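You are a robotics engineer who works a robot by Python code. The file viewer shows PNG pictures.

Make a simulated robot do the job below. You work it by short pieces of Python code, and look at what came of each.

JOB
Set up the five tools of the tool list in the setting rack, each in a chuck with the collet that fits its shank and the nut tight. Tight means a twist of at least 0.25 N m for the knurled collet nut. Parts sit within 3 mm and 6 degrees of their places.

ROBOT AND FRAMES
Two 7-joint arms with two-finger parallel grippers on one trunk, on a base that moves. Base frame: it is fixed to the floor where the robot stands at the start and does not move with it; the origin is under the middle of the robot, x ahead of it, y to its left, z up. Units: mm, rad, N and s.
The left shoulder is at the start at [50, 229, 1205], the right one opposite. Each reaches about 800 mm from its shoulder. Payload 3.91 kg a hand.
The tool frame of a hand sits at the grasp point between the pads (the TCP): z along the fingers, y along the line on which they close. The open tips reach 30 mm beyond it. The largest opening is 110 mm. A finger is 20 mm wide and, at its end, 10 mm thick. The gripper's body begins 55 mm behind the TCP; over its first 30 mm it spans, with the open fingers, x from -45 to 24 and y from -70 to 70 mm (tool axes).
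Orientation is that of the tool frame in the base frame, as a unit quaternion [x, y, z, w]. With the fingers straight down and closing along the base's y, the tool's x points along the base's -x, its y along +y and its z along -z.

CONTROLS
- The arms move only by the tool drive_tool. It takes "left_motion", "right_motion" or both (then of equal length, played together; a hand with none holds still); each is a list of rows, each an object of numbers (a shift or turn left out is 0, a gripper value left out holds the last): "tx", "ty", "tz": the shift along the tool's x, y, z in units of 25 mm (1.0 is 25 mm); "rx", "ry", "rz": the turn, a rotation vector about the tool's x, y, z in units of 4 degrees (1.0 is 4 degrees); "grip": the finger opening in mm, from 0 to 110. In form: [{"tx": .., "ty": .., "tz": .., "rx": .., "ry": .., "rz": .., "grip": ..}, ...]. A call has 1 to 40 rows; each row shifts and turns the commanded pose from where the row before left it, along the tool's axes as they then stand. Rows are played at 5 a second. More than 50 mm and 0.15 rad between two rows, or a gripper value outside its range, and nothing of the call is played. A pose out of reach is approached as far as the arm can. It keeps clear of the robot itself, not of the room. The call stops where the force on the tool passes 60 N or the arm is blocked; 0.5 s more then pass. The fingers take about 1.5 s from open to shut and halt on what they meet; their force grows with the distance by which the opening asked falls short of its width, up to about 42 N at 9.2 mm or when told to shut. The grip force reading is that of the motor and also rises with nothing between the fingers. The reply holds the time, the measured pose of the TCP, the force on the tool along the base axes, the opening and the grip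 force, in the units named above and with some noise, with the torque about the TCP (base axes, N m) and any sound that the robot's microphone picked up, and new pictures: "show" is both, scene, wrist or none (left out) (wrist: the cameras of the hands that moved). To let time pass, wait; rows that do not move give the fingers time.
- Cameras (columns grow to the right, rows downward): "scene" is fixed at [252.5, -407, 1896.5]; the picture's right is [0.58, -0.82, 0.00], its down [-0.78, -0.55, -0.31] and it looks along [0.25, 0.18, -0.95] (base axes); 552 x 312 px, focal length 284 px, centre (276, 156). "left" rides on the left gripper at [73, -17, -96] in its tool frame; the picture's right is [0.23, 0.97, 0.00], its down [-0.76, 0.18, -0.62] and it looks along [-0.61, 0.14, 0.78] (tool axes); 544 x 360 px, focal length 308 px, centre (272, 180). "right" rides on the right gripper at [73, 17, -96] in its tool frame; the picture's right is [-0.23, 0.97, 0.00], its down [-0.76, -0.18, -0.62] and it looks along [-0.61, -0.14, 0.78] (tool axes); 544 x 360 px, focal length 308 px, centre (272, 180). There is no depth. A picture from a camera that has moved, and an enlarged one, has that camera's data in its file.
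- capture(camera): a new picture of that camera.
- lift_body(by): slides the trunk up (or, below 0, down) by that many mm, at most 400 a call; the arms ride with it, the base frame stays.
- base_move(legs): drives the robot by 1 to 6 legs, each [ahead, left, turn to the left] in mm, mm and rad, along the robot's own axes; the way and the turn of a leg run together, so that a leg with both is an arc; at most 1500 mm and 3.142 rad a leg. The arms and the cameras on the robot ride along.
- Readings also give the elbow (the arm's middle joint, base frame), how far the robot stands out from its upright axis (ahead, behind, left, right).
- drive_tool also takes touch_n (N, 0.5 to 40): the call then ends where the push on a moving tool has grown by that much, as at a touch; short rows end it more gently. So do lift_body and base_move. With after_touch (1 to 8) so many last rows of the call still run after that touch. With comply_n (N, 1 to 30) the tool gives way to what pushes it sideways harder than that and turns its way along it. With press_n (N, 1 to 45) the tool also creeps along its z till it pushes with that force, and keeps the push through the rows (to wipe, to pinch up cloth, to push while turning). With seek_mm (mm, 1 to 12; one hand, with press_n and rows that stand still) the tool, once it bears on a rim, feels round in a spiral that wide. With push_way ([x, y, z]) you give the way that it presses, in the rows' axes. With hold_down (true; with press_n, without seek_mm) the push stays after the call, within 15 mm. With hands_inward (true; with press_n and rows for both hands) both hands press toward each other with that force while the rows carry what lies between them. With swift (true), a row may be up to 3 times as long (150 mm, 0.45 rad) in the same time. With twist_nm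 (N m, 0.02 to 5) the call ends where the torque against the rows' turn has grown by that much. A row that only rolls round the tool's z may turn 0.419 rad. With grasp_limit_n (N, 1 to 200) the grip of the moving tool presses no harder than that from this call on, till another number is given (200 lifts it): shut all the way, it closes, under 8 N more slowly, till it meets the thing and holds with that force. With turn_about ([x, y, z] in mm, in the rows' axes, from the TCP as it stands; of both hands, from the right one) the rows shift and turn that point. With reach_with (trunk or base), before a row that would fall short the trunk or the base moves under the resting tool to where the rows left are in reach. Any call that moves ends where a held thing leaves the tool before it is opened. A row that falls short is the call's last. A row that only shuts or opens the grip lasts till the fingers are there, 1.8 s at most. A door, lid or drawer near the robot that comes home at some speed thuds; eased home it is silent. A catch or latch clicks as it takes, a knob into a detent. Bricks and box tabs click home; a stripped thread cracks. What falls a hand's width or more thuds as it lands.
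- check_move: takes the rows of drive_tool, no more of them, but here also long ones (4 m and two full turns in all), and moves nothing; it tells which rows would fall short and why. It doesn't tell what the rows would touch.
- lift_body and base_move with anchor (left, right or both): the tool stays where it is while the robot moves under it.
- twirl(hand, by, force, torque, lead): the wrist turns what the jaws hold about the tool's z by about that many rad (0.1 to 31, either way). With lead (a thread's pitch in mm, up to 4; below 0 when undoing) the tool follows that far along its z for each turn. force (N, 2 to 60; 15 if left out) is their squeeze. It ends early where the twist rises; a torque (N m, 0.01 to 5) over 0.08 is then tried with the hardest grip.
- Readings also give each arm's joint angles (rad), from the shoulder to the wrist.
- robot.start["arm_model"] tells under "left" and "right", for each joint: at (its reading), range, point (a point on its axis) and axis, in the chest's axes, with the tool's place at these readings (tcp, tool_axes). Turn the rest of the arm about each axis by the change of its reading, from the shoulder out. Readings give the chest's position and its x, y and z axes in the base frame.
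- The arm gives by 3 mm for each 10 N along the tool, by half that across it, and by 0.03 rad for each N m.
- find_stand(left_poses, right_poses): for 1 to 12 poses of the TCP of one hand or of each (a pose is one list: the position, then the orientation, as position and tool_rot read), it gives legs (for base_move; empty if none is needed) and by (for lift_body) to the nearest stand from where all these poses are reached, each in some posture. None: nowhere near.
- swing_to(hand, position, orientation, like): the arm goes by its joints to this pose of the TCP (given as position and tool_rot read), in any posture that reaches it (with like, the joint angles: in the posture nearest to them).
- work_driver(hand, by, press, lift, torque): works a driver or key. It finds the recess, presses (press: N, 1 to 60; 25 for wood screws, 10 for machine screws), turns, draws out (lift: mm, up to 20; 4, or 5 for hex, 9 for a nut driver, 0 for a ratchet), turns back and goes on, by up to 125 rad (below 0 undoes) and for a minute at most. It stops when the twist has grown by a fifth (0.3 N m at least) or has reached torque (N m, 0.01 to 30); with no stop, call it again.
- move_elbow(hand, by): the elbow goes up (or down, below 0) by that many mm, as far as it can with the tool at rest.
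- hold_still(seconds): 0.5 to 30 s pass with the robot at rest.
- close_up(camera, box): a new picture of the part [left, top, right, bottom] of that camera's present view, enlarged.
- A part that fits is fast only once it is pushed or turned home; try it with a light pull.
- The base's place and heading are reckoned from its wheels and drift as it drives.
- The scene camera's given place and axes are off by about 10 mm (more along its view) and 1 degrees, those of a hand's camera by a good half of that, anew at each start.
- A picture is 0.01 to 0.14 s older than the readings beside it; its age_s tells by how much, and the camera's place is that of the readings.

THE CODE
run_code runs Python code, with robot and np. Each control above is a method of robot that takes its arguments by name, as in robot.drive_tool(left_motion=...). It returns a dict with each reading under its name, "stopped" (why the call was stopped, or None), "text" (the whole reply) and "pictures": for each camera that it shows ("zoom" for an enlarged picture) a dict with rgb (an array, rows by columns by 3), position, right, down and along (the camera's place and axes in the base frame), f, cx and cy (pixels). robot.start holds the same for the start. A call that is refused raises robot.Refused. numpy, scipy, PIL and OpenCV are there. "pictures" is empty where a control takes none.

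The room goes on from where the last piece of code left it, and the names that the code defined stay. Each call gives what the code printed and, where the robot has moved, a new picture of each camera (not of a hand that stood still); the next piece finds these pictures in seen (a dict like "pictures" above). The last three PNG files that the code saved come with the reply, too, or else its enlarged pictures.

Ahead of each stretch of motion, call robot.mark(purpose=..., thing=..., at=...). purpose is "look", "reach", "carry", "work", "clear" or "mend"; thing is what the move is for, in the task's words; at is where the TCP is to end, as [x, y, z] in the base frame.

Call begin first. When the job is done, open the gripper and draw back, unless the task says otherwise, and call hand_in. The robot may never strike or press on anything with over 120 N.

Request:
begin()

```text
The code runs in /workdir/runs/start0.
clock: 0.0
left_position: [351.9, -6.0, 1145.7]
left_tool_rot: [0.001, 1.0, 0.0, 0.0]
left_force: [-0.1, -0.1, 0.3]
left_ft_torque: [0.01, 0.03, 0.01]
left_finger_gap: 109.9
left_gripper_force: 0.1
left_joint angles: [1.775, 0.255, -1.36, 1.829, -1.309, 1.768, -1.52]
left_elbow: [347.3, 287.0, 1272.2]
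right_position: [212.2, -552.7, 1053.2]
right_tool_rot: [-0.001, 1.0, 0.0, 0.0]
right_force: [0.0, -0.5, -0.5]
right_ft_torque: [-0.03, 0.0, 0.05]
right_finger_gap: 110.0
right_gripper_force: 0.1
right_joint angles: [1.04, 2.159, -1.178, 2.004, 1.806, -1.398, -0.12]
right_elbow: [-81.4, -496.9, 1291.0]
trunk travel left (down, up): [-425.0, 78.0]
robot x, y, heading: [-2.0, -3.6, -0.003]
stands out: [412.0, 295.0, 344.0, 622.0]
chest position: [0.5, -0.1, 1205.4]
chest axes: [[1.0, 0.0, 0.0], [0.0, 1.0, 0.0], [0.0, 0.0, 1.0]]
at 0 s; pictures: scene, right, left
```

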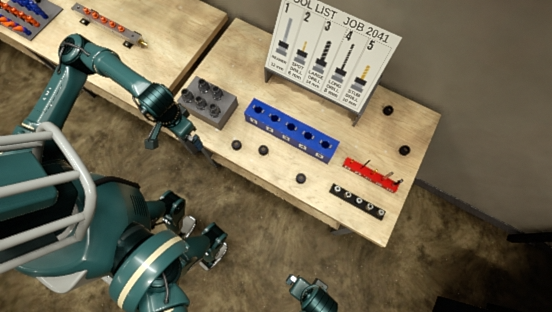

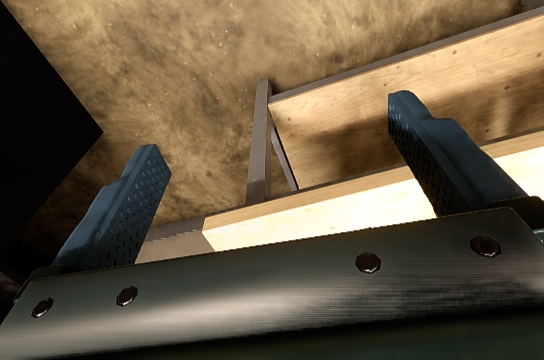

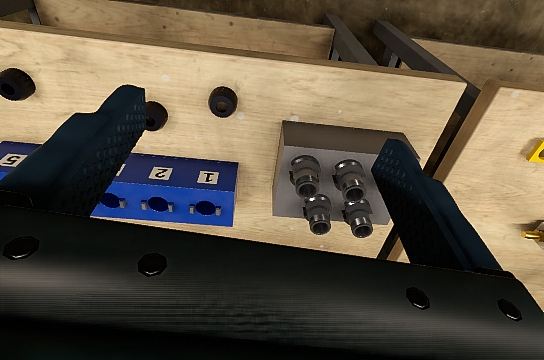

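```python
print(robot.start.keys())
for k,v in robot.start['pictures'].items():
    print(k,{a:(b if a!='rgb' else b.shape) for a,b in v.items()})
print(robot.start['arm_model'])
r=robot.close_up(camera='scene',box=[255,0,415,120])
r=robot.close_up(camera='scene',box=[310,140,420,230])
r=robot.close_up(camera='scene',box=[170,65,345,190])
print(r['text'])
```

```text
dict_keys(['stopped', 'text', 'clock', 'left_position', 'left_tool_rot', 'left_force', 'left_ft_torque', 'left_finger_gap', 'left_gripper_force', 'left_joint angles', 'left_elbow', 'right_position', 'right_tool_rot', 'right_force', 'right_ft_torque', 'right_finger_gap', 'right_gripper_force', 'right_joint angles', 'right_elbow', 'trunk travel left (down, up)', 'robot x, y, heading', 'stands out', 'chest position', 'chest axes', 'pictures', 'arm_model'])
scene {'position': array([ 252.5, -407. , 1896.5]), 'right': array([ 0.5776, -0.8163,  0.    ]), 'down': array([-0.7761, -0.5492, -0.31  ]), 'along': array([ 0.2531,  0.1791, -0.9507]), 'f': 284.3, 'cx': 276.0, 'cy': 156.0, 'age_s': 0.086, 'rgb': (312, 552, 3)}
right {'position': array([ 137.7, -535.4, 1149.9]), 'right': array([2.258e-01, 9.741e-01, 1.000e-04]), 'down': array([ 0.7618, -0.1767,  0.6232]), 'along': array([ 0.6072, -0.1406, -0.782 ]), 'f': 307.7, 'cx': 272.0, 'cy': 180.0, 'age_s': 0.081, 'rgb': (360, 544, 3)}
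left {'position': array([ 278.7,  -22.3, 1240.3]), 'right': array([-2.286e-01,  9.735e-01, -1.000e-04]), 'down': array([0.7618, 0.1789, 0.6226]), 'along': array([ 0.6061,  0.1423, -0.7826]), 'f': 307.7, 'cx': 272.0, 'cy': 180.0, 'age_s': 0.086, 'rgb': (360, 544, 3)}
{'left': {'at': [1.77413, 0.25552, -1.35996, 1.82945, -1.309, 1.76837, -1.52036], 'range': [[-1.15192, 2.96706], [-0.40143, 2.56563], [-2.56563, 2.56563], [0.03491, 2.51327], [-2.86234, 2.86234], [-2.00713, 2.00713], [-3.00197, 3.00197]], 'point': [[50.0, 164.6, 0.0], [50.0, 229.0, 0.0], [138.1, 252.5, 18.2], [347.7, 288.4, 65.7], [362.4, 194.5, 89.6], [352.3, -5.3, 129.7], [352.3, -5.3, 74.7]], 'axis': [[0.0, -1.0, 0.0], [-0.202, 0.0, 0.9794], [-0.9476, -0.2528, -0.1954], [0.2493, -0.2025, -0.947], [0.0492, 0.9793, -0.1965], [0.9987, -0.0501, 0.0004], [-0.0004, 0.0002, 1.0]], 'slides': [False, False, False, False, False, False, False], 'tcp': [352.4, -5.3, -60.3], 'tool_axes': [[-1.0, -0.0002, -0.0004], [-0.0002, 1.0, -0.0002], [0.0004, -0.0002, -1.0]]}, 'right': {'at': [1.03934, 2.15897, -1.17722, 2.00329, 1.80711, -1.39888, -0.12025], 'range': [[-1.15192, 2.96706], [-0.40143, 2.56563], [-2.56563, 2.56563], [0.03491, 2.51327], [-2.86234, 2.86234], [-2.00713, 2.00713], [-3.00197, 3.00197]], 'point': [[50.0, -164.6, 0.0], [50.0, -229.0, 0.0], [5.5, -306.4, 26.1], [-81.2, -497.2, 86.0], [11.3, -527.7, 74.2], [210.8, -551.5, 39.2], [210.8, -551.5, -15.8]], 'axis': [[0.0, -1.0, 0.0], [-0.5067, 0.0, -0.8621], [-0.4783, -0.8319, 0.2812], [0.193, 0.2128, 0.9579], [0.9783, -0.1166, -0.1712], [-0.1183, -0.993, 0.0], [-0.0001, 0.0, -1.0]], 'slides': [False, False, False, False, False, False, False], 'tcp': [210.8, -551.5, -150.8], 'tool_axes': [[-1.0, -0.0017, 0.0001], [-0.0017, 1.0, 0.0], [-0.0001, 0.0, -1.0]]}}
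2.50 times; it has an f, cx and cy of its own
at 0 s; pictures: 002_zoom.png, 003_zoom.png, 004_zoom.png
```

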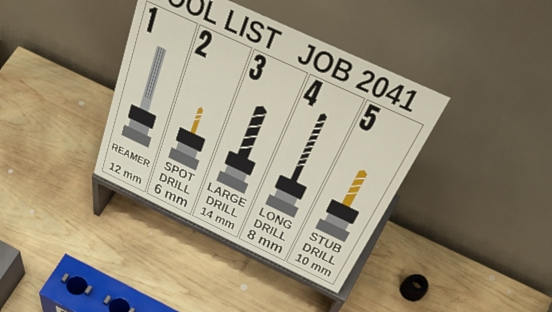

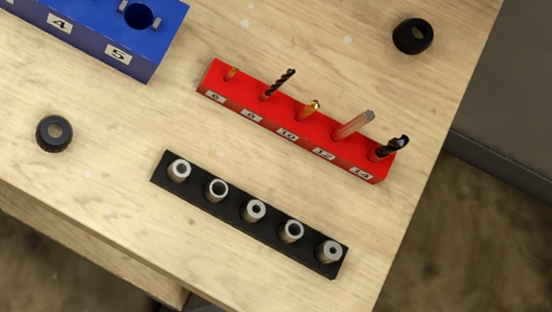

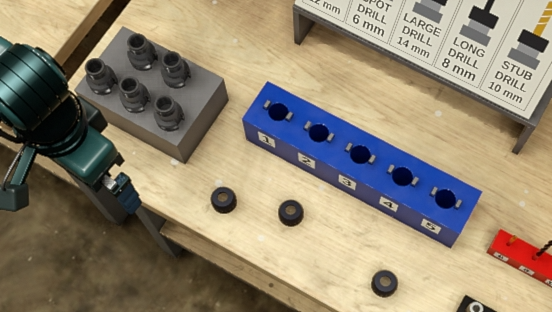

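```python
from PIL import Image
import cv2
Z={}
def cu(cam,box,name=None,scale=2):
    r=robot.close_up(camera=cam,box=box)
    p=r['pictures']['zoom']
    if name:
        Z[name]=p
        im=Image.fromarray(p['rgb'])
        im=im.resize((im.width*scale,im.height*scale),Image.BICUBIC)
        im.save(name+'.png')
    return p
p=cu('scene',[325,175,395,225],'s_collets')
print({a:(b if a!='rgb' else b.shape) for a,b in p.items()})
p=cu('scene',[335,150,410,200],'s_tools')
p=cu('left',[265,115,405,245],'l_chucks')
print({a:(b if a!='rgb' else b.shape) for a,b in p.items()})
```

```text
{'position': array([ 252.5, -407. , 1896.5]), 'right': array([ 0.5776, -0.8163,  0.    ]), 'down': array([-0.7761, -0.5492, -0.31  ]), 'along': array([ 0.2531,  0.1791, -0.9507]), 'f': 1773.9, 'cx': -248.2, 'cy': -118.6, 'age_s': 0.086, 'rgb': (312, 552, 3)}
{'position': array([ 278.7,  -22.3, 1240.3]), 'right': array([-2.286e-01,  9.735e-01, -1.000e-04]), 'down': array([0.7618, 0.1789, 0.6226]), 'along': array([ 0.6061,  0.1423, -0.7826]), 'f': 852.0, 'cx': 97.5, 'cy': 180.0, 'age_s': 0.086, 'rgb': (360, 544, 3)}
at 0 s; pictures: s_collets.png, s_tools.png, l_chucks.png
```

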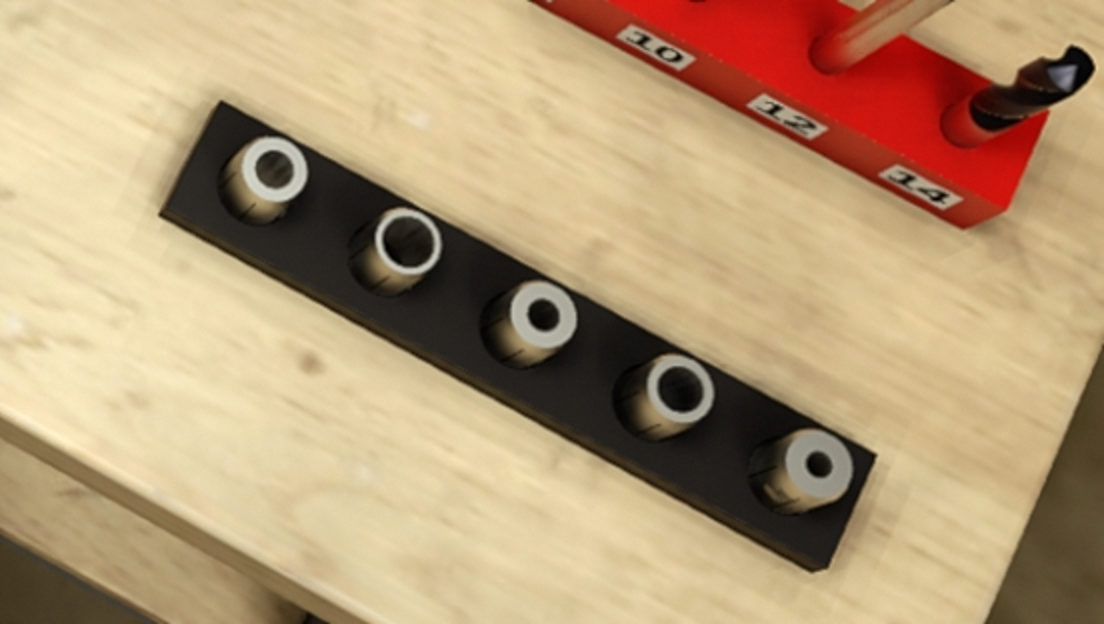

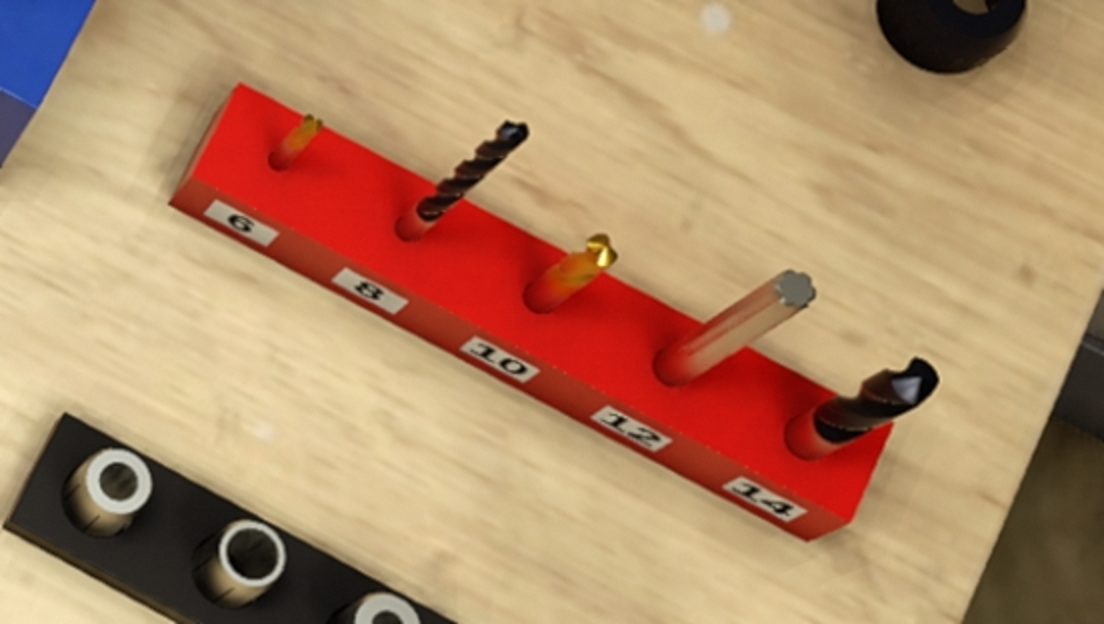

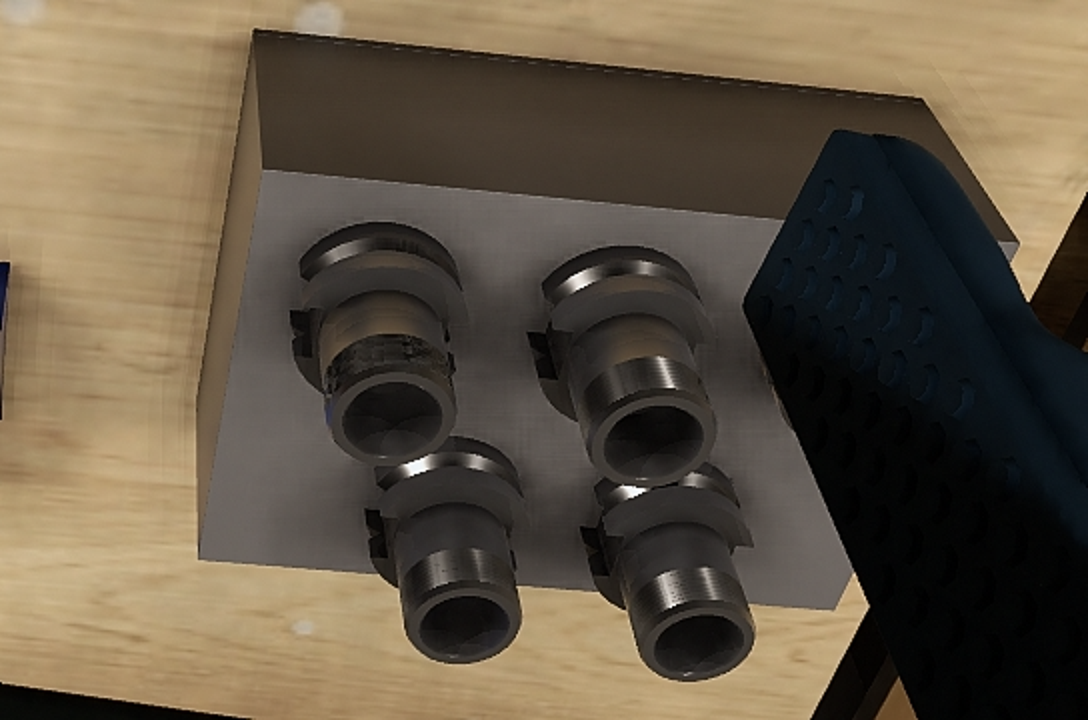

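```python
p=cu('left',[90,140,250,240],'l_rack')
p=cu('scene',[240,92,345,168],'s_rack')
p=cu('scene',[170,70,245,132],'s_chucks')
```

```text
at 0 s; pictures: l_rack.png, s_rack.png, s_chucks.png
```

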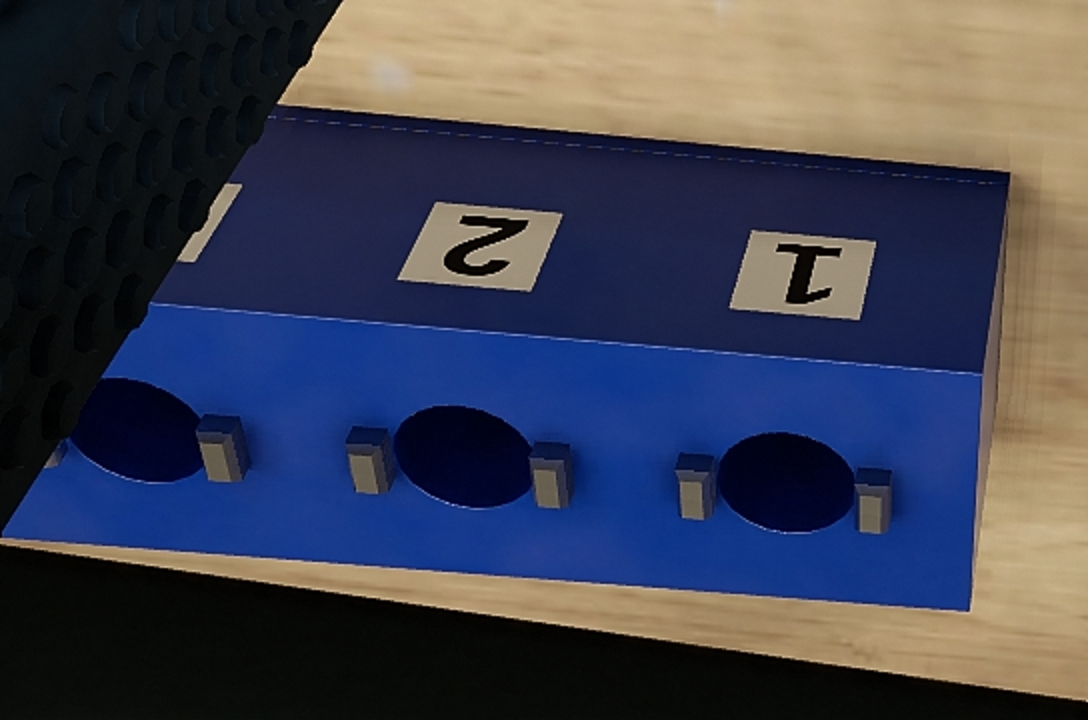

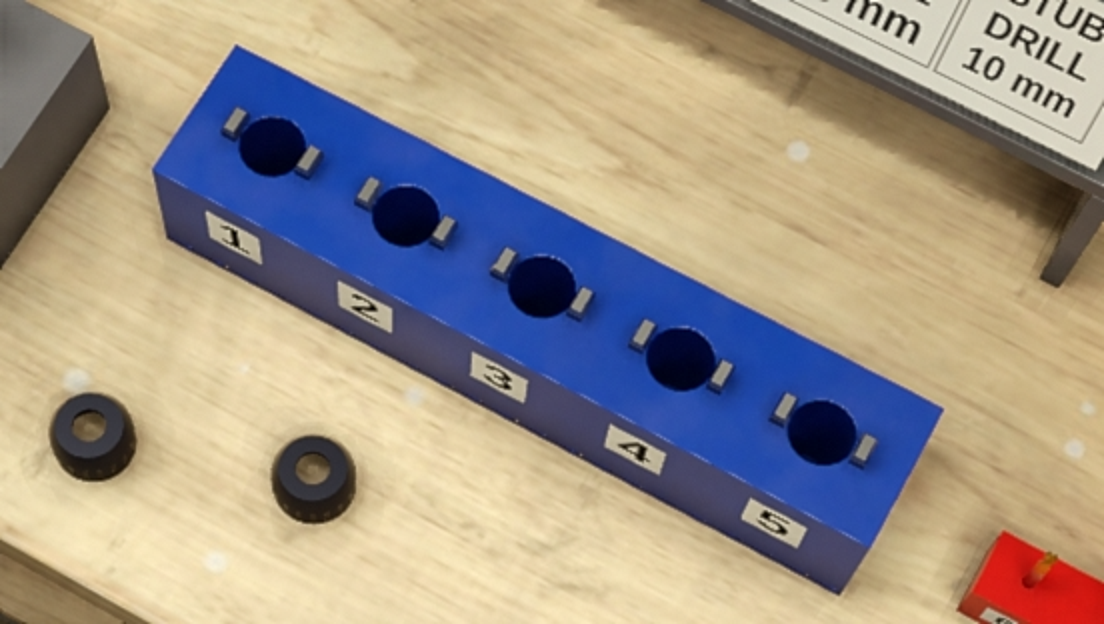

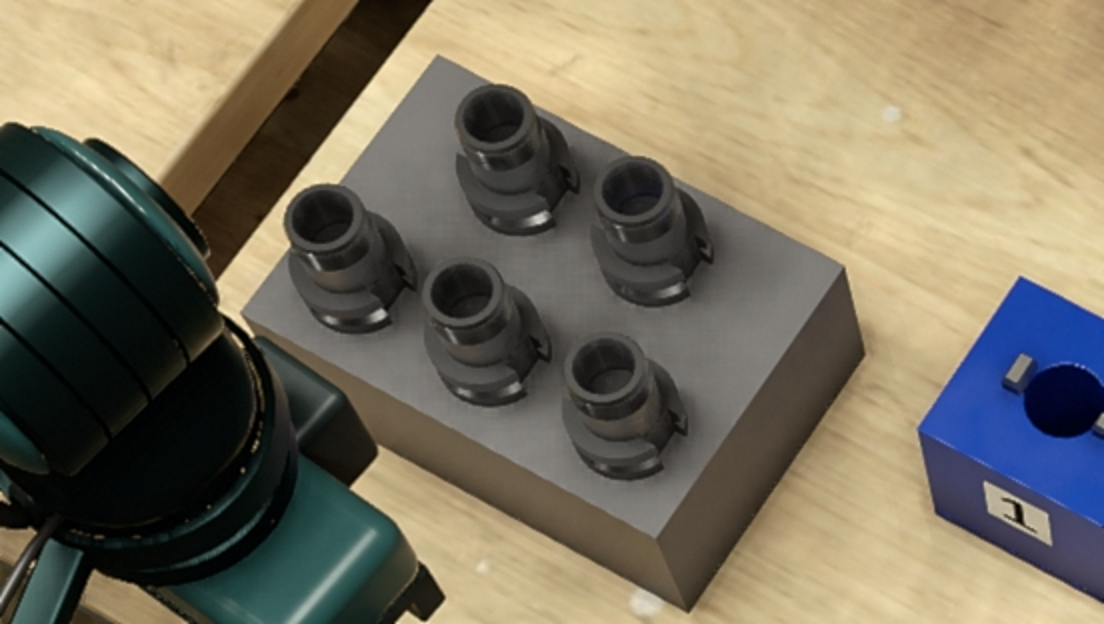

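```python
p=cu('left',[130,70,250,145],'l_nuts')
p=cu('scene',[222,130,312,190],'s_nuts')
p=cu('scene',[365,95,445,165],'s_nuts2')
```

```text
at 0 s; pictures: l_nuts.png, s_nuts.png, s_nuts2.png
```

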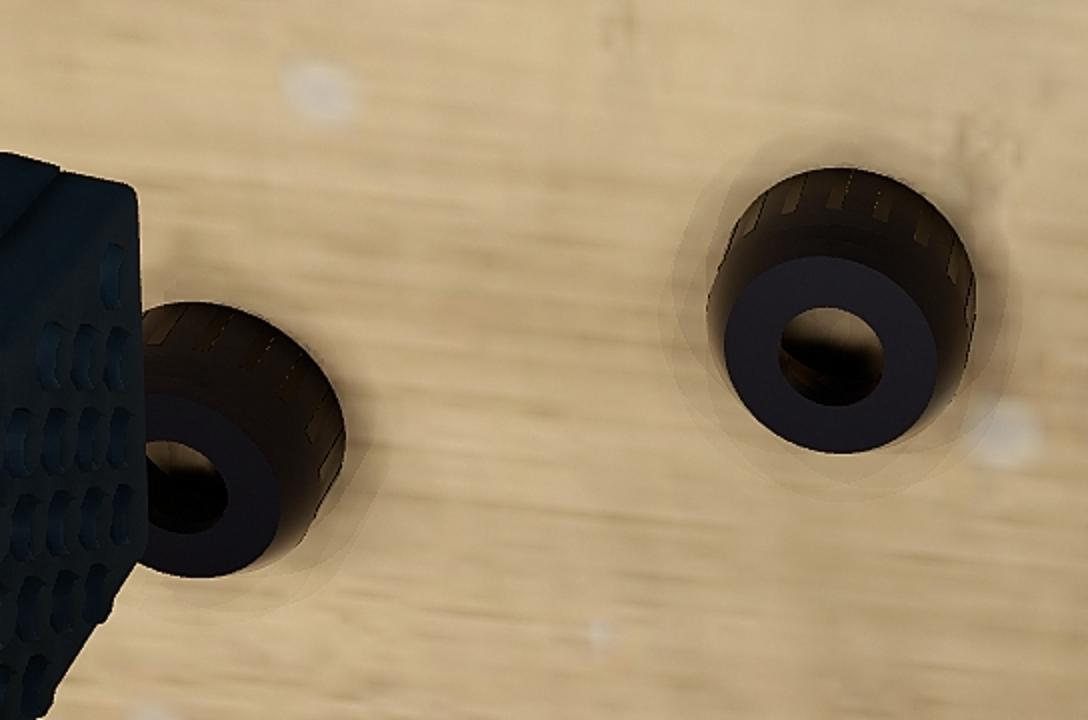

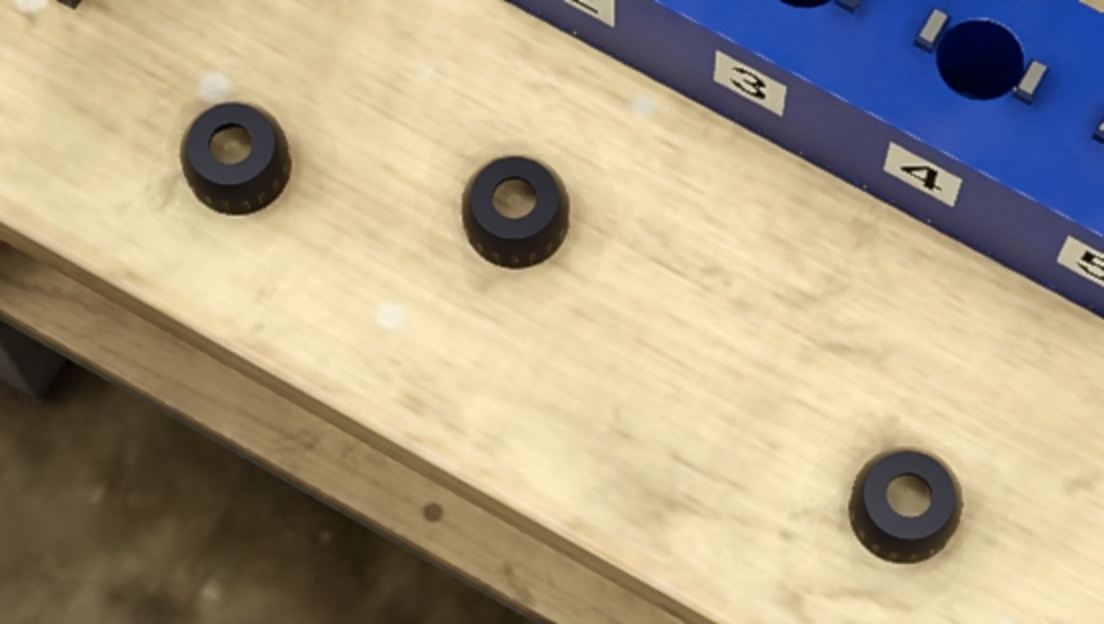

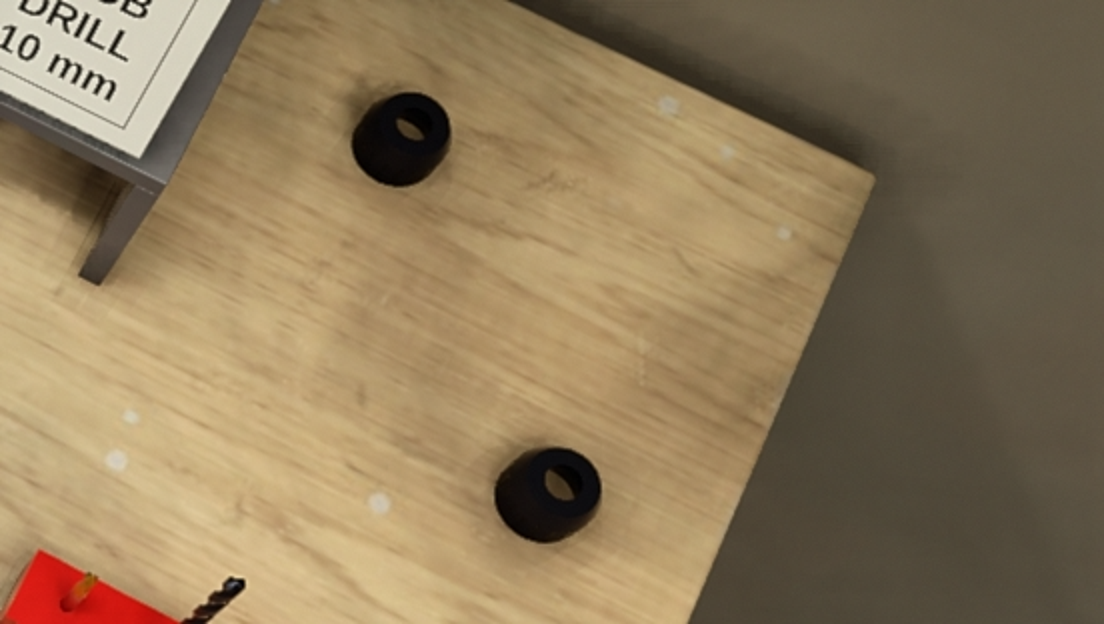

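```python
from scipy.spatial.transform import Rotation as Rot
from scipy.optimize import least_squares
np.set_printoptions(precision=2,suppress=True,linewidth=160)
def ray(p,u,v,s=2):
    u=u/s;v=v/s
    d=np.array(p['along'])+np.array(p['right'])*(u-p['cx'])/p['f']+np.array(p['down'])*(v-p['cy'])/p['f']
    return np.array(p['position'],float),d/np.linalg.norm(d)
def tri(*rays):
    A=np.zeros((3,3));b=np.zeros(3)
    for o,d in rays:
        M=np.eye(3)-np.outer(d,d);A+=M;b+=M@o
    X=np.linalg.solve(A,b)
    e=[np.linalg.norm(np.cross(X-o,d)) for o,d in rays]
    return X,np.array(e)
def onz(p,u,v,z,s=2):
    o,d=ray(p,u,v,s);return o+d*(z-o[2])/d[2]
def proj(p,X,s=2):
    X=np.asarray(X,float)-p['position']
    w=X@p['along']
    return np.stack([(X@p['right']/w*p['f']+p['cx'])*s,(X@p['down']/w*p['f']+p['cy'])*s],-1)
pairs={
'hole1':(('l_rack',787,483),('s_rack',272,146)),
'hole2':(('l_rack',464,457),('s_rack',406,214)),
'rack_top_fl':(('l_rack',982,375),('s_rack',153,171)),
'rack_top_bl':(('l_rack',970,610),('s_rack',237,45)),
'rack_bot_fl':(('l_rack',1010,172),('s_rack',167,237)),
'blk_top_fr':(('l_chucks',262,170),('s_chucks',657,538)),
'blk_bot_fr':(('l_chucks',254,30),('s_chucks',690,611)),
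'blk_top_br':(('l_chucks',199,559),('s_chucks',845,267)),
'blk_top_bl':(('l_chucks',835,609),('s_chucks',438,55)),
'blk_top_fl':(('l_chucks',1018,243),('s_chucks',243,314)),
'chA':(('l_chucks',393,415),('s_chucks',605,367)),
'chB':(('l_chucks',654,440),('s_chucks',463,292)),
'chD':(('l_chucks',464,625),('s_chucks',634,189)),
'chE':(('l_chucks',696,644),('s_chucks',494,117)),
'nut1':(('l_nuts',831,355),('s_nuts',230,143)),
'spot1':(('l_nuts',1003,433),('s_nuts',214,86)),
'spot2':(('l_nuts',320,94),('s_nuts',391,317)),
'spot3':(('l_nuts',600,632),('s_nuts',427,71)),
'spot4':(('l_rack',390,75),('s_nuts',643,105)),
}
for k,(a,b) in pairs.items():
    X,e=tri(ray(Z[a[0]],a[1],a[2]),ray(Z[b[0]],b[1],b[2]))
    print(k,X,e)
```

```text
hole1 [640.17 -47.2  879.08] [0.71 0.71]
hole2 [ 647.3  -121.61  880.93] [0.76 0.76]
rack_top_fl [596.97  -7.42 877.56] [0.39 0.39]
rack_top_bl [676.43   1.48 875.98] [0.05 0.05]
rack_bot_fl [596.34  -6.91 800.03] [1.88 1.88]
blk_top_fr [502.08  48.9  871.41] [2.05 2.05]
blk_bot_fr [501.13  48.73 799.15] [2.76 2.76]
blk_top_br [640.93  64.25 870.33] [0.33 0.33]
blk_top_bl [625.82 270.84 860.04] [0.39 0.39]
blk_top_fl [489.17 262.96 848.51] [0.3 0.3]
chA [535.71  89.87 917.15] [1.49 1.49]
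chB [530.56 157.58 913.76] [0.8 0.8]
chD [602.6  130.39 917.94] [0.44 0.44]
chE [596.56 196.8  916.38] [0.33 0.33]
nut1 [484.18 -47.4  830.96] [2.07 2.07]
spot1 [505.58 -18.33 803.38] [2.25 2.25]
spot2 [ 469.24 -133.26  807.89] [1.07 1.07]
spot3 [560.13 -83.02 803.7 ] [1.42 1.42]
spot4 [ 598.16 -161.17  804.6 ] [0.73 0.73]
at 0 s; pictures: none, as the robot has not moved
```

```python
zt=803
for i,(u,v) in enumerate([(272,146),(406,214),(542,286),(681,358),(822,432)]):
    print('hole',i+1,onz(Z['s_rack'],u,v,879))
for n,(u,v) in dict(fl=(153,171),bl=(237,45),br=(943,409),fr=(866,541)).items(): print('rack',n,onz(Z['s_rack'],u,v,879))
for n,(u,v) in dict(fl=(167,237),fr=(839,594)).items(): print('rack bot',n,onz(Z['s_rack'],u,v,zt))
for n,(u,v) in dict(A=(605,367),B=(463,292),C=(326,217),D=(634,189),E=(494,117)).items(): print('chuck',n,onz(Z['s_chucks'],u,v,917))
for n,(u,v) in dict(n1=(230,143),n2=(514,197),n3=(909,495)).items(): print(n,onz(Z['s_nuts'],u,v,830))
for n,(u,v) in dict(n4=(417,123),n5=(564,482)).items(): print(n,onz(Z['s_nuts2'],u,v,830))
for i,(u,v) in enumerate([(274,169),(408,241),(544,314),(680,388),(819,464)]):
    print('collet',i,onz(Z['s_collets'],u,v,845))
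for i,(u,v) in enumerate([(280,159),(410,227),(541,296),(673,366),(806,437)]):
    print('toolbase',i,onz(Z['s_tools'],u,v,840))
for n,(u,v) in dict(a=(220,101),b=(160,214),c=(876,455),d=(815,572)).items(): print('ctray',n,onz(Z['s_collets'],u,v,810))
sc=robot.start['pictures']['scene']
for n,(u,v) in dict(fr=(385,246),br=(441,113),bl=(236,17),legl=(267,82),legr=(364,126)).items(): print('bench',n,onz(sc,u,v,zt,1))
```

```text
hole 1 [640.68 -46.54 879.  ]
hole 2 [ 648.63 -120.46  879.  ]
hole 3 [ 655.27 -194.87  879.  ]
hole 4 [ 662.58 -268.9   879.  ]
hole 5 [ 669.44 -342.7   879.  ]
rack fl [596.74  -7.62 879.  ]
rack bl [675.15   0.23 879.  ]
rack br [ 711.7  -382.65  879.  ]
rack fr [ 636.02 -387.51  879.  ]
rack bot fl [596.74  -6.39 803.  ]
rack bot fr [ 633.96 -389.65  803.  ]
chuck A [536.38  91.55 917.  ]
chuck B [529.8  156.64 917.  ]
chuck C [524.22 221.35 917.  ]
chuck D [603.06 131.41 917.  ]
chuck E [596.37 196.81 917.  ]
n1 [486.14 -45.73 830.  ]
n2 [ 531.46 -147.93  830.  ]
n3 [ 521.36 -336.23  830.  ]
n4 [ 979.9  -474.19  830.  ]
n5 [ 859.59 -612.58  830.  ]
collet 0 [ 561.35 -472.08  845.  ]
collet 1 [ 565.82 -516.14  845.  ]
collet 2 [ 570.31 -560.28  845.  ]
collet 3 [ 574.5 -604.   845. ]
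collet 4 [ 578.62 -648.17  845.  ]
toolbase 0 [ 678.69 -460.45  840.  ]
toolbase 1 [ 682.96 -504.44  840.  ]
toolbase 2 [ 687.07 -548.29  840.  ]
toolbase 3 [ 691.03 -592.01  840.  ]
toolbase 4 [ 694.85 -635.57  840.  ]
ctray a [ 580.31 -449.22  810.  ]
ctray b [ 539.19 -452.84  810.  ]
ctray c [ 601.83 -668.98  810.  ]
ctray d [ 560.54 -670.7   810.  ]
bench fr [ 491.11 -727.83  803.  ]
bench br [1106.32 -663.    803.  ]
bench bl [1006.85  362.65  803.  ]
bench legl [801.54  30.26 803.  ]
bench legr [ 864.51 -425.6   803.  ]
at 0 s; pictures: none, as the robot has not moved
```

```python
def height(p,base,u,v):
    o,d=ray(p,u,v)
    X,e=tri((o,d),(np.array(base),np.array([0,0,1.])))
    return X[2],e
T=Z['s_tools']
b=onz(T,169,204,zt);print('red fl',b,height(T,b,190,175))
b=onz(T,808,541,zt);print('red fr',b,height(T,b,851,521))
for zr in (833,840):
  for (u,v),(u2,v2) in zip([(280,159),(410,227),(541,296),(673,366),(806,437)],[(313,122),(515,130),(602,248),(796,288),(912,380)]):
    b=onz(T,u,v,zr);print(zr,b,height(T,b,u2,v2))
C=Z['s_collets']
b=onz(C,815,572,zt);print(height(C,b,828,566))
for (u,v),(u2,v2) in zip([(255,186),(385,260),(518,331),(653,402),(789,476)],[(274,169),(408,241),(544,314),(680,388),(819,464)]):
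    b=onz(C,u,v,813);print(b,height(C,b,u2,v2))
p=cu('scene',[100,170,330,312],'s_base')
p=cu('scene',[330,170,552,312],'s_right')
p=cu('scene',[230,0,450,140],'s_list')
```

```text
red fl [ 660.08 -440.98  803.  ] (np.float64(834.6773138062985), array([0.26, 0.26]))
red fr [ 681.41 -659.67  803.  ] (np.float64(836.0630756184657), array([0.04, 0.04]))
833 [ 681.52 -460.8   833.  ] (np.float64(872.3328140979663), array([0.09, 0.09]))
833 [ 685.81 -505.08  833.  ] (np.float64(936.2680870848595), array([0.23, 0.23]))
833 [ 689.95 -549.23  833.  ] (np.float64(889.1524300917438), array([0.02, 0.02]))
833 [ 693.94 -593.23  833.  ] (np.float64(929.4414736397962), array([0.27, 0.27]))
833 [ 697.78 -637.08  833.  ] (np.float64(909.8986360892301), array([0.09, 0.09]))
840 [ 678.69 -460.45  840.  ] (np.float64(879.0739239252486), array([0.09, 0.09]))
840 [ 682.96 -504.44  840.  ] (np.float64(942.5883723602768), array([0.23, 0.23]))
840 [ 687.07 -548.29  840.  ] (np.float64(895.7828325264951), array([0.02, 0.02]))
840 [ 691.03 -592.01  840.  ] (np.float64(935.8066919609258), array([0.26, 0.26]))
840 [ 694.85 -635.57  840.  ] (np.float64(916.392486157284), array([0.09, 0.09]))
(np.float64(814.7622610665953), array([0.35, 0.35]))
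[ 562.8  -472.05  813.  ] (np.float64(840.3015826471157), array([0.16, 0.16]))
[ 566.2  -516.71  813.  ] (np.float64(843.2520712401155), array([0.21, 0.21]))
[ 570.89 -561.08  813.  ] (np.float64(842.4251870542739), array([0.24, 0.24]))
[ 575.86 -605.4   813.  ] (np.float64(839.7236026657638), array([0.24, 0.24]))
[ 580.17 -649.85  813.  ] (np.float64(839.1799405385749), array([0.22, 0.22]))
at 0 s; pictures: s_base.png, s_right.png, s_list.png
```

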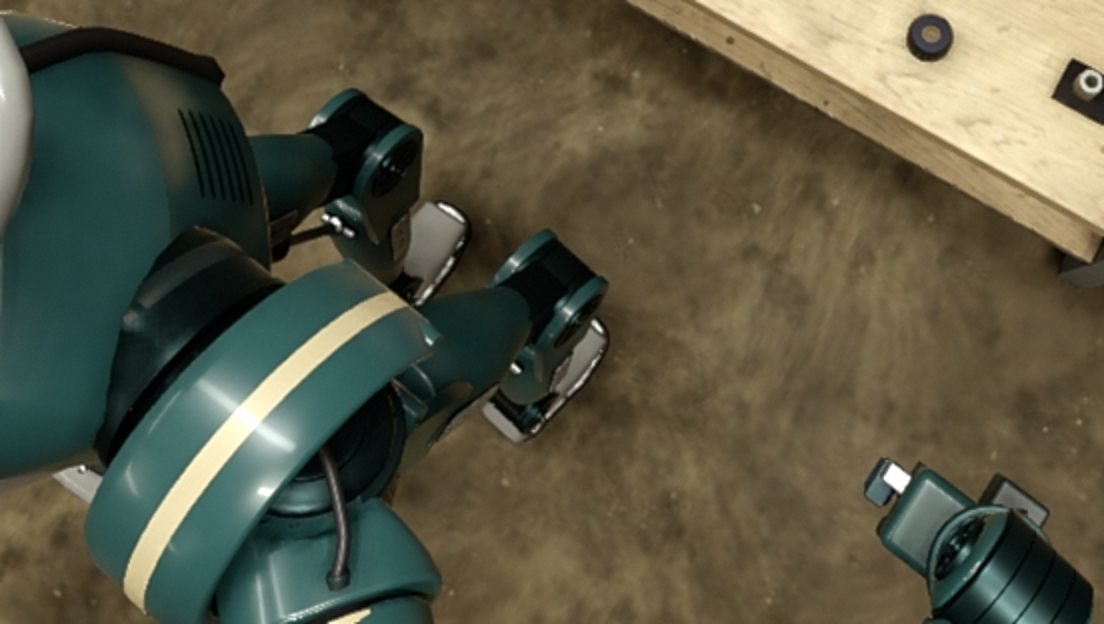

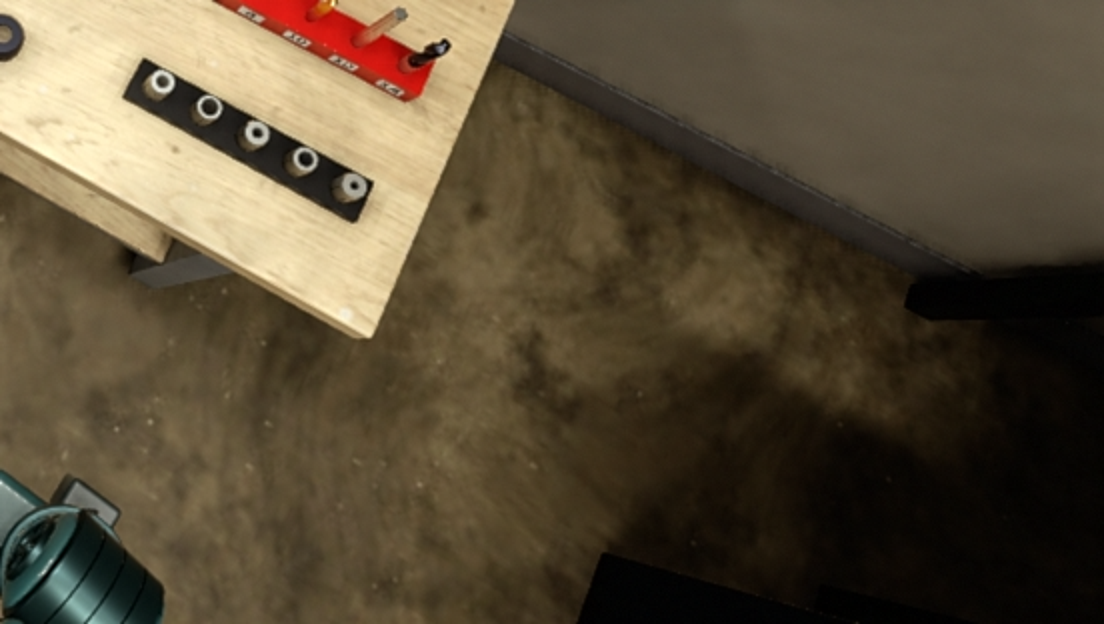

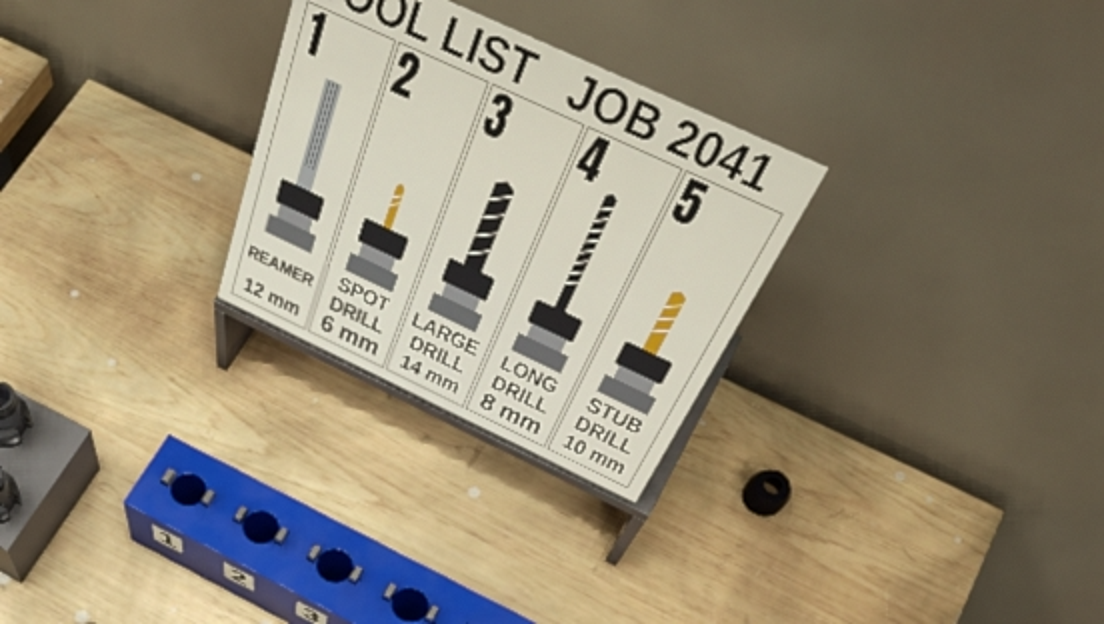

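```python
th=np.radians(5.55); e1=np.array([np.cos(th),np.sin(th),0]); e2=np.array([-np.sin(th),np.cos(th),0]); ez=np.array([0,0,1.])
def tob(X): return np.array([X@e1,X@e2,X[2]])
def frb(a,b,z): return a*e1+b*e2+z*ez
B=Z['s_base']
for z in (400,450,500,550):
    print(z,'knees',onz(B,548,231,z),onz(B,607,285,z),onz(B,357,90,z),onz(B,420,135,z))
print('feet',onz(B,468,225,30),onz(B,607,335,30),onz(B,520,442,30))
print('chest front',onz(B,222,70,1250),onz(B,265,230,1000))
for z in (150,200,250,300): print('shelf',z,tob(onz(B,630,3,z)),tob(onz(B,1090,260,z)))
Rr=Z['s_right']
print('leg foot',tob(onz(Rr,130,272,0)),tob(onz(Rr,150,288,0)))
print('wall',tob(onz(Rr,497,62,0)),tob(onz(Rr,930,280,0)))
print('bar',tob(onz(Rr,910,305,0)),'box',tob(onz(Rr,603,553,0)),tob(onz(Rr,603,553,800)))
L=Z['s_list']
bl=onz(L,222,369,zt);br=onz(L,612,563,zt);print('legs',tob(bl),tob(br),height(L,bl,217,300),height(L,br,645,512))
# board top right corner lies in the plane of the right side
n=(br-bl)/np.linalg.norm(br-bl)
for u,v in [(828,167),(637,502),(741,341)]:
    o,d=ray(L,u,v); t=((br-o)@n)/(d@n); print('board',tob(o+t*d))
AM=robot.start['arm_model']
def fk(side,q,full=False):
    m=AM[side]; R=np.eye(3); t=np.zeros(3); pts=[];axs=[]
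    for i in range(7):
        ax=np.array(m['axis'][i]);ax=ax/np.linalg.norm(ax);p=np.array(m['point'][i])
        pts.append(R@p+t);axs.append(R@ax)
        Ri=Rot.from_rotvec(ax*(q[i]-m['at'][i])).as_matrix()
        t=t+R@(p-Ri@p);R=R@Ri
    P=R@np.array(m['tcp'])+t; M=R@np.array(m['tool_axes']).T
    return (P,M,np.array(pts),np.array(axs)) if full else (P,M)
for s in ('left','right'):
    P,M,pts,axs=fk(s,robot.start[s+'_joint angles'],True);print(P,np.linalg.norm(pts[3]-pts[1]),np.linalg.norm(pts[5]-pts[3]),np.linalg.norm(P-pts[5]))
    for q4 in (0.035,0.2,0.4,0.6):
        q=np.array(robot.start[s+'_joint angles']);q[3]=q4;P,M,pts,axs=fk(s,q,True);print(q4,np.linalg.norm(pts[5]-pts[1]))
```

```text
400 knees [172.87 -73.28 400.  ] [ 164.85 -167.51  400.  ] [168.97 221.39 400.  ] [171.66 123.11 400.  ]
450 knees [175.53 -84.43 450.  ] [ 167.78 -175.51  450.  ] [171.76 200.39 450.  ] [174.36 105.4  450.  ]
500 knees [178.19 -95.58 500.  ] [ 170.71 -183.52  500.  ] [174.55 179.4  500.  ] [177.06  87.68 500.  ]
550 knees [ 180.85 -106.73  550.  ] [ 173.63 -191.52  550.  ] [177.34 158.4  550.  ] [179.76  69.97 550.  ]
feet [ 92.28 110.15  30.  ] [  89.2  -150.94   30.  ] [ -91.92 -140.24   30.  ]
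chest front [ 183.36  -70.38 1250.  ] [  90.66  -44.59 1000.  ]
shelf 150 [484.95  42.86 150.  ] [ 489.71 -692.72  150.  ]
shelf 200 [477.13  29.33 200.  ] [ 481.76 -685.18  200.  ]
shelf 250 [469.32  15.81 250.  ] [ 473.81 -677.64  250.  ]
shelf 300 [461.5    2.29 300.  ] [ 465.85 -670.11  300.  ]
leg foot [ 475.41 -683.01    0.  ] [ 469.59 -718.5     0.  ]
wall [ 1039.17 -1036.27    -0.  ] [ 1046.93 -1706.56     0.  ]
bar [  997.42 -1690.82     0.  ] box [  462.33 -1414.55     0.  ] [ 356.71 -999.03  800.  ]
legs [795.07 -45.31 803.  ] [ 796.19 -469.43  803.  ] (np.float64(915.7702112696571), array([0.37, 0.37])) (np.float64(910.654744703349), array([0.26, 0.26]))
board [1161.88 -468.47  960.02]
board [ 974.29 -468.96  621.55]
board [ 903.49 -469.15 1025.26]
[352.44  -5.53 -60.04] 310.5964261714615 300.6274272251286 190.00002631787208
0.035 610.5175726487602
0.2 610.8620035037388
0.4 605.7119605637504
0.6 594.5115177717502
[ 210.87 -551.48 -150.97] 310.70996422707026 300.67047399981954 189.99999999999997
0.035 610.6814964068952
0.2 611.0130832998615
0.4 605.8461237392872
0.6 594.6274473392358
at 0 s; pictures: none, as the robot has not moved
```

```python
rp=robot.start['pictures']['right']; lp=robot.start['pictures']['left']
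X,e=tri(ray(rp,103,132,1),ray(Rr,603,553));print('box corner',X,tob(X),e)
X,e=tri(ray(rp,203,230,1),ray(Rr,373,335));print('bench corner',X,tob(X),e)
for u,v in [(0,0),(0,230),(55,180)]:
    print(tob(onz(rp,u,v,0,1)),tob(onz(rp,u,v,400,1)))
for u,v in [(217,298),(250,165),(293,0)]:
    o,d=ray(L,u,v); t=((bl-o)@n)/(d@n); print('board left',tob(o+t*d))
def gam(p,name,g=0.4,scale=2):
    im=(255*(p['rgb']/255.)**g).astype(np.uint8)
    Image.fromarray(im).resize((im.shape[1]*scale,im.shape[0]*scale),Image.BICUBIC).save(name)
gam(rp,'g1.png');gam(sc,'g2.png')
```

```text
box corner [  582.15 -1324.28    78.55] [  451.34 -1374.38    78.55] [0.86 0.86]
bench corner [ 492.75 -735.02  794.94] [ 419.36 -779.23  794.94] [2.46 2.46]
[  -39.83 -1439.16     0.  ] [    3.69 -1128.54   400.  ]
[  810.26 -2365.18     0.  ] [  558.07 -1732.44   400.  ]
[  623.15 -1821.       0.  ] [  436.05 -1377.55   400.  ]
board left [793.92 -45.32 920.09]
board left [ 856.54  -45.15 1026.56]
board left [ 925.81  -44.97 1135.93]
at 0 s; pictures: g1.png, g2.png
```

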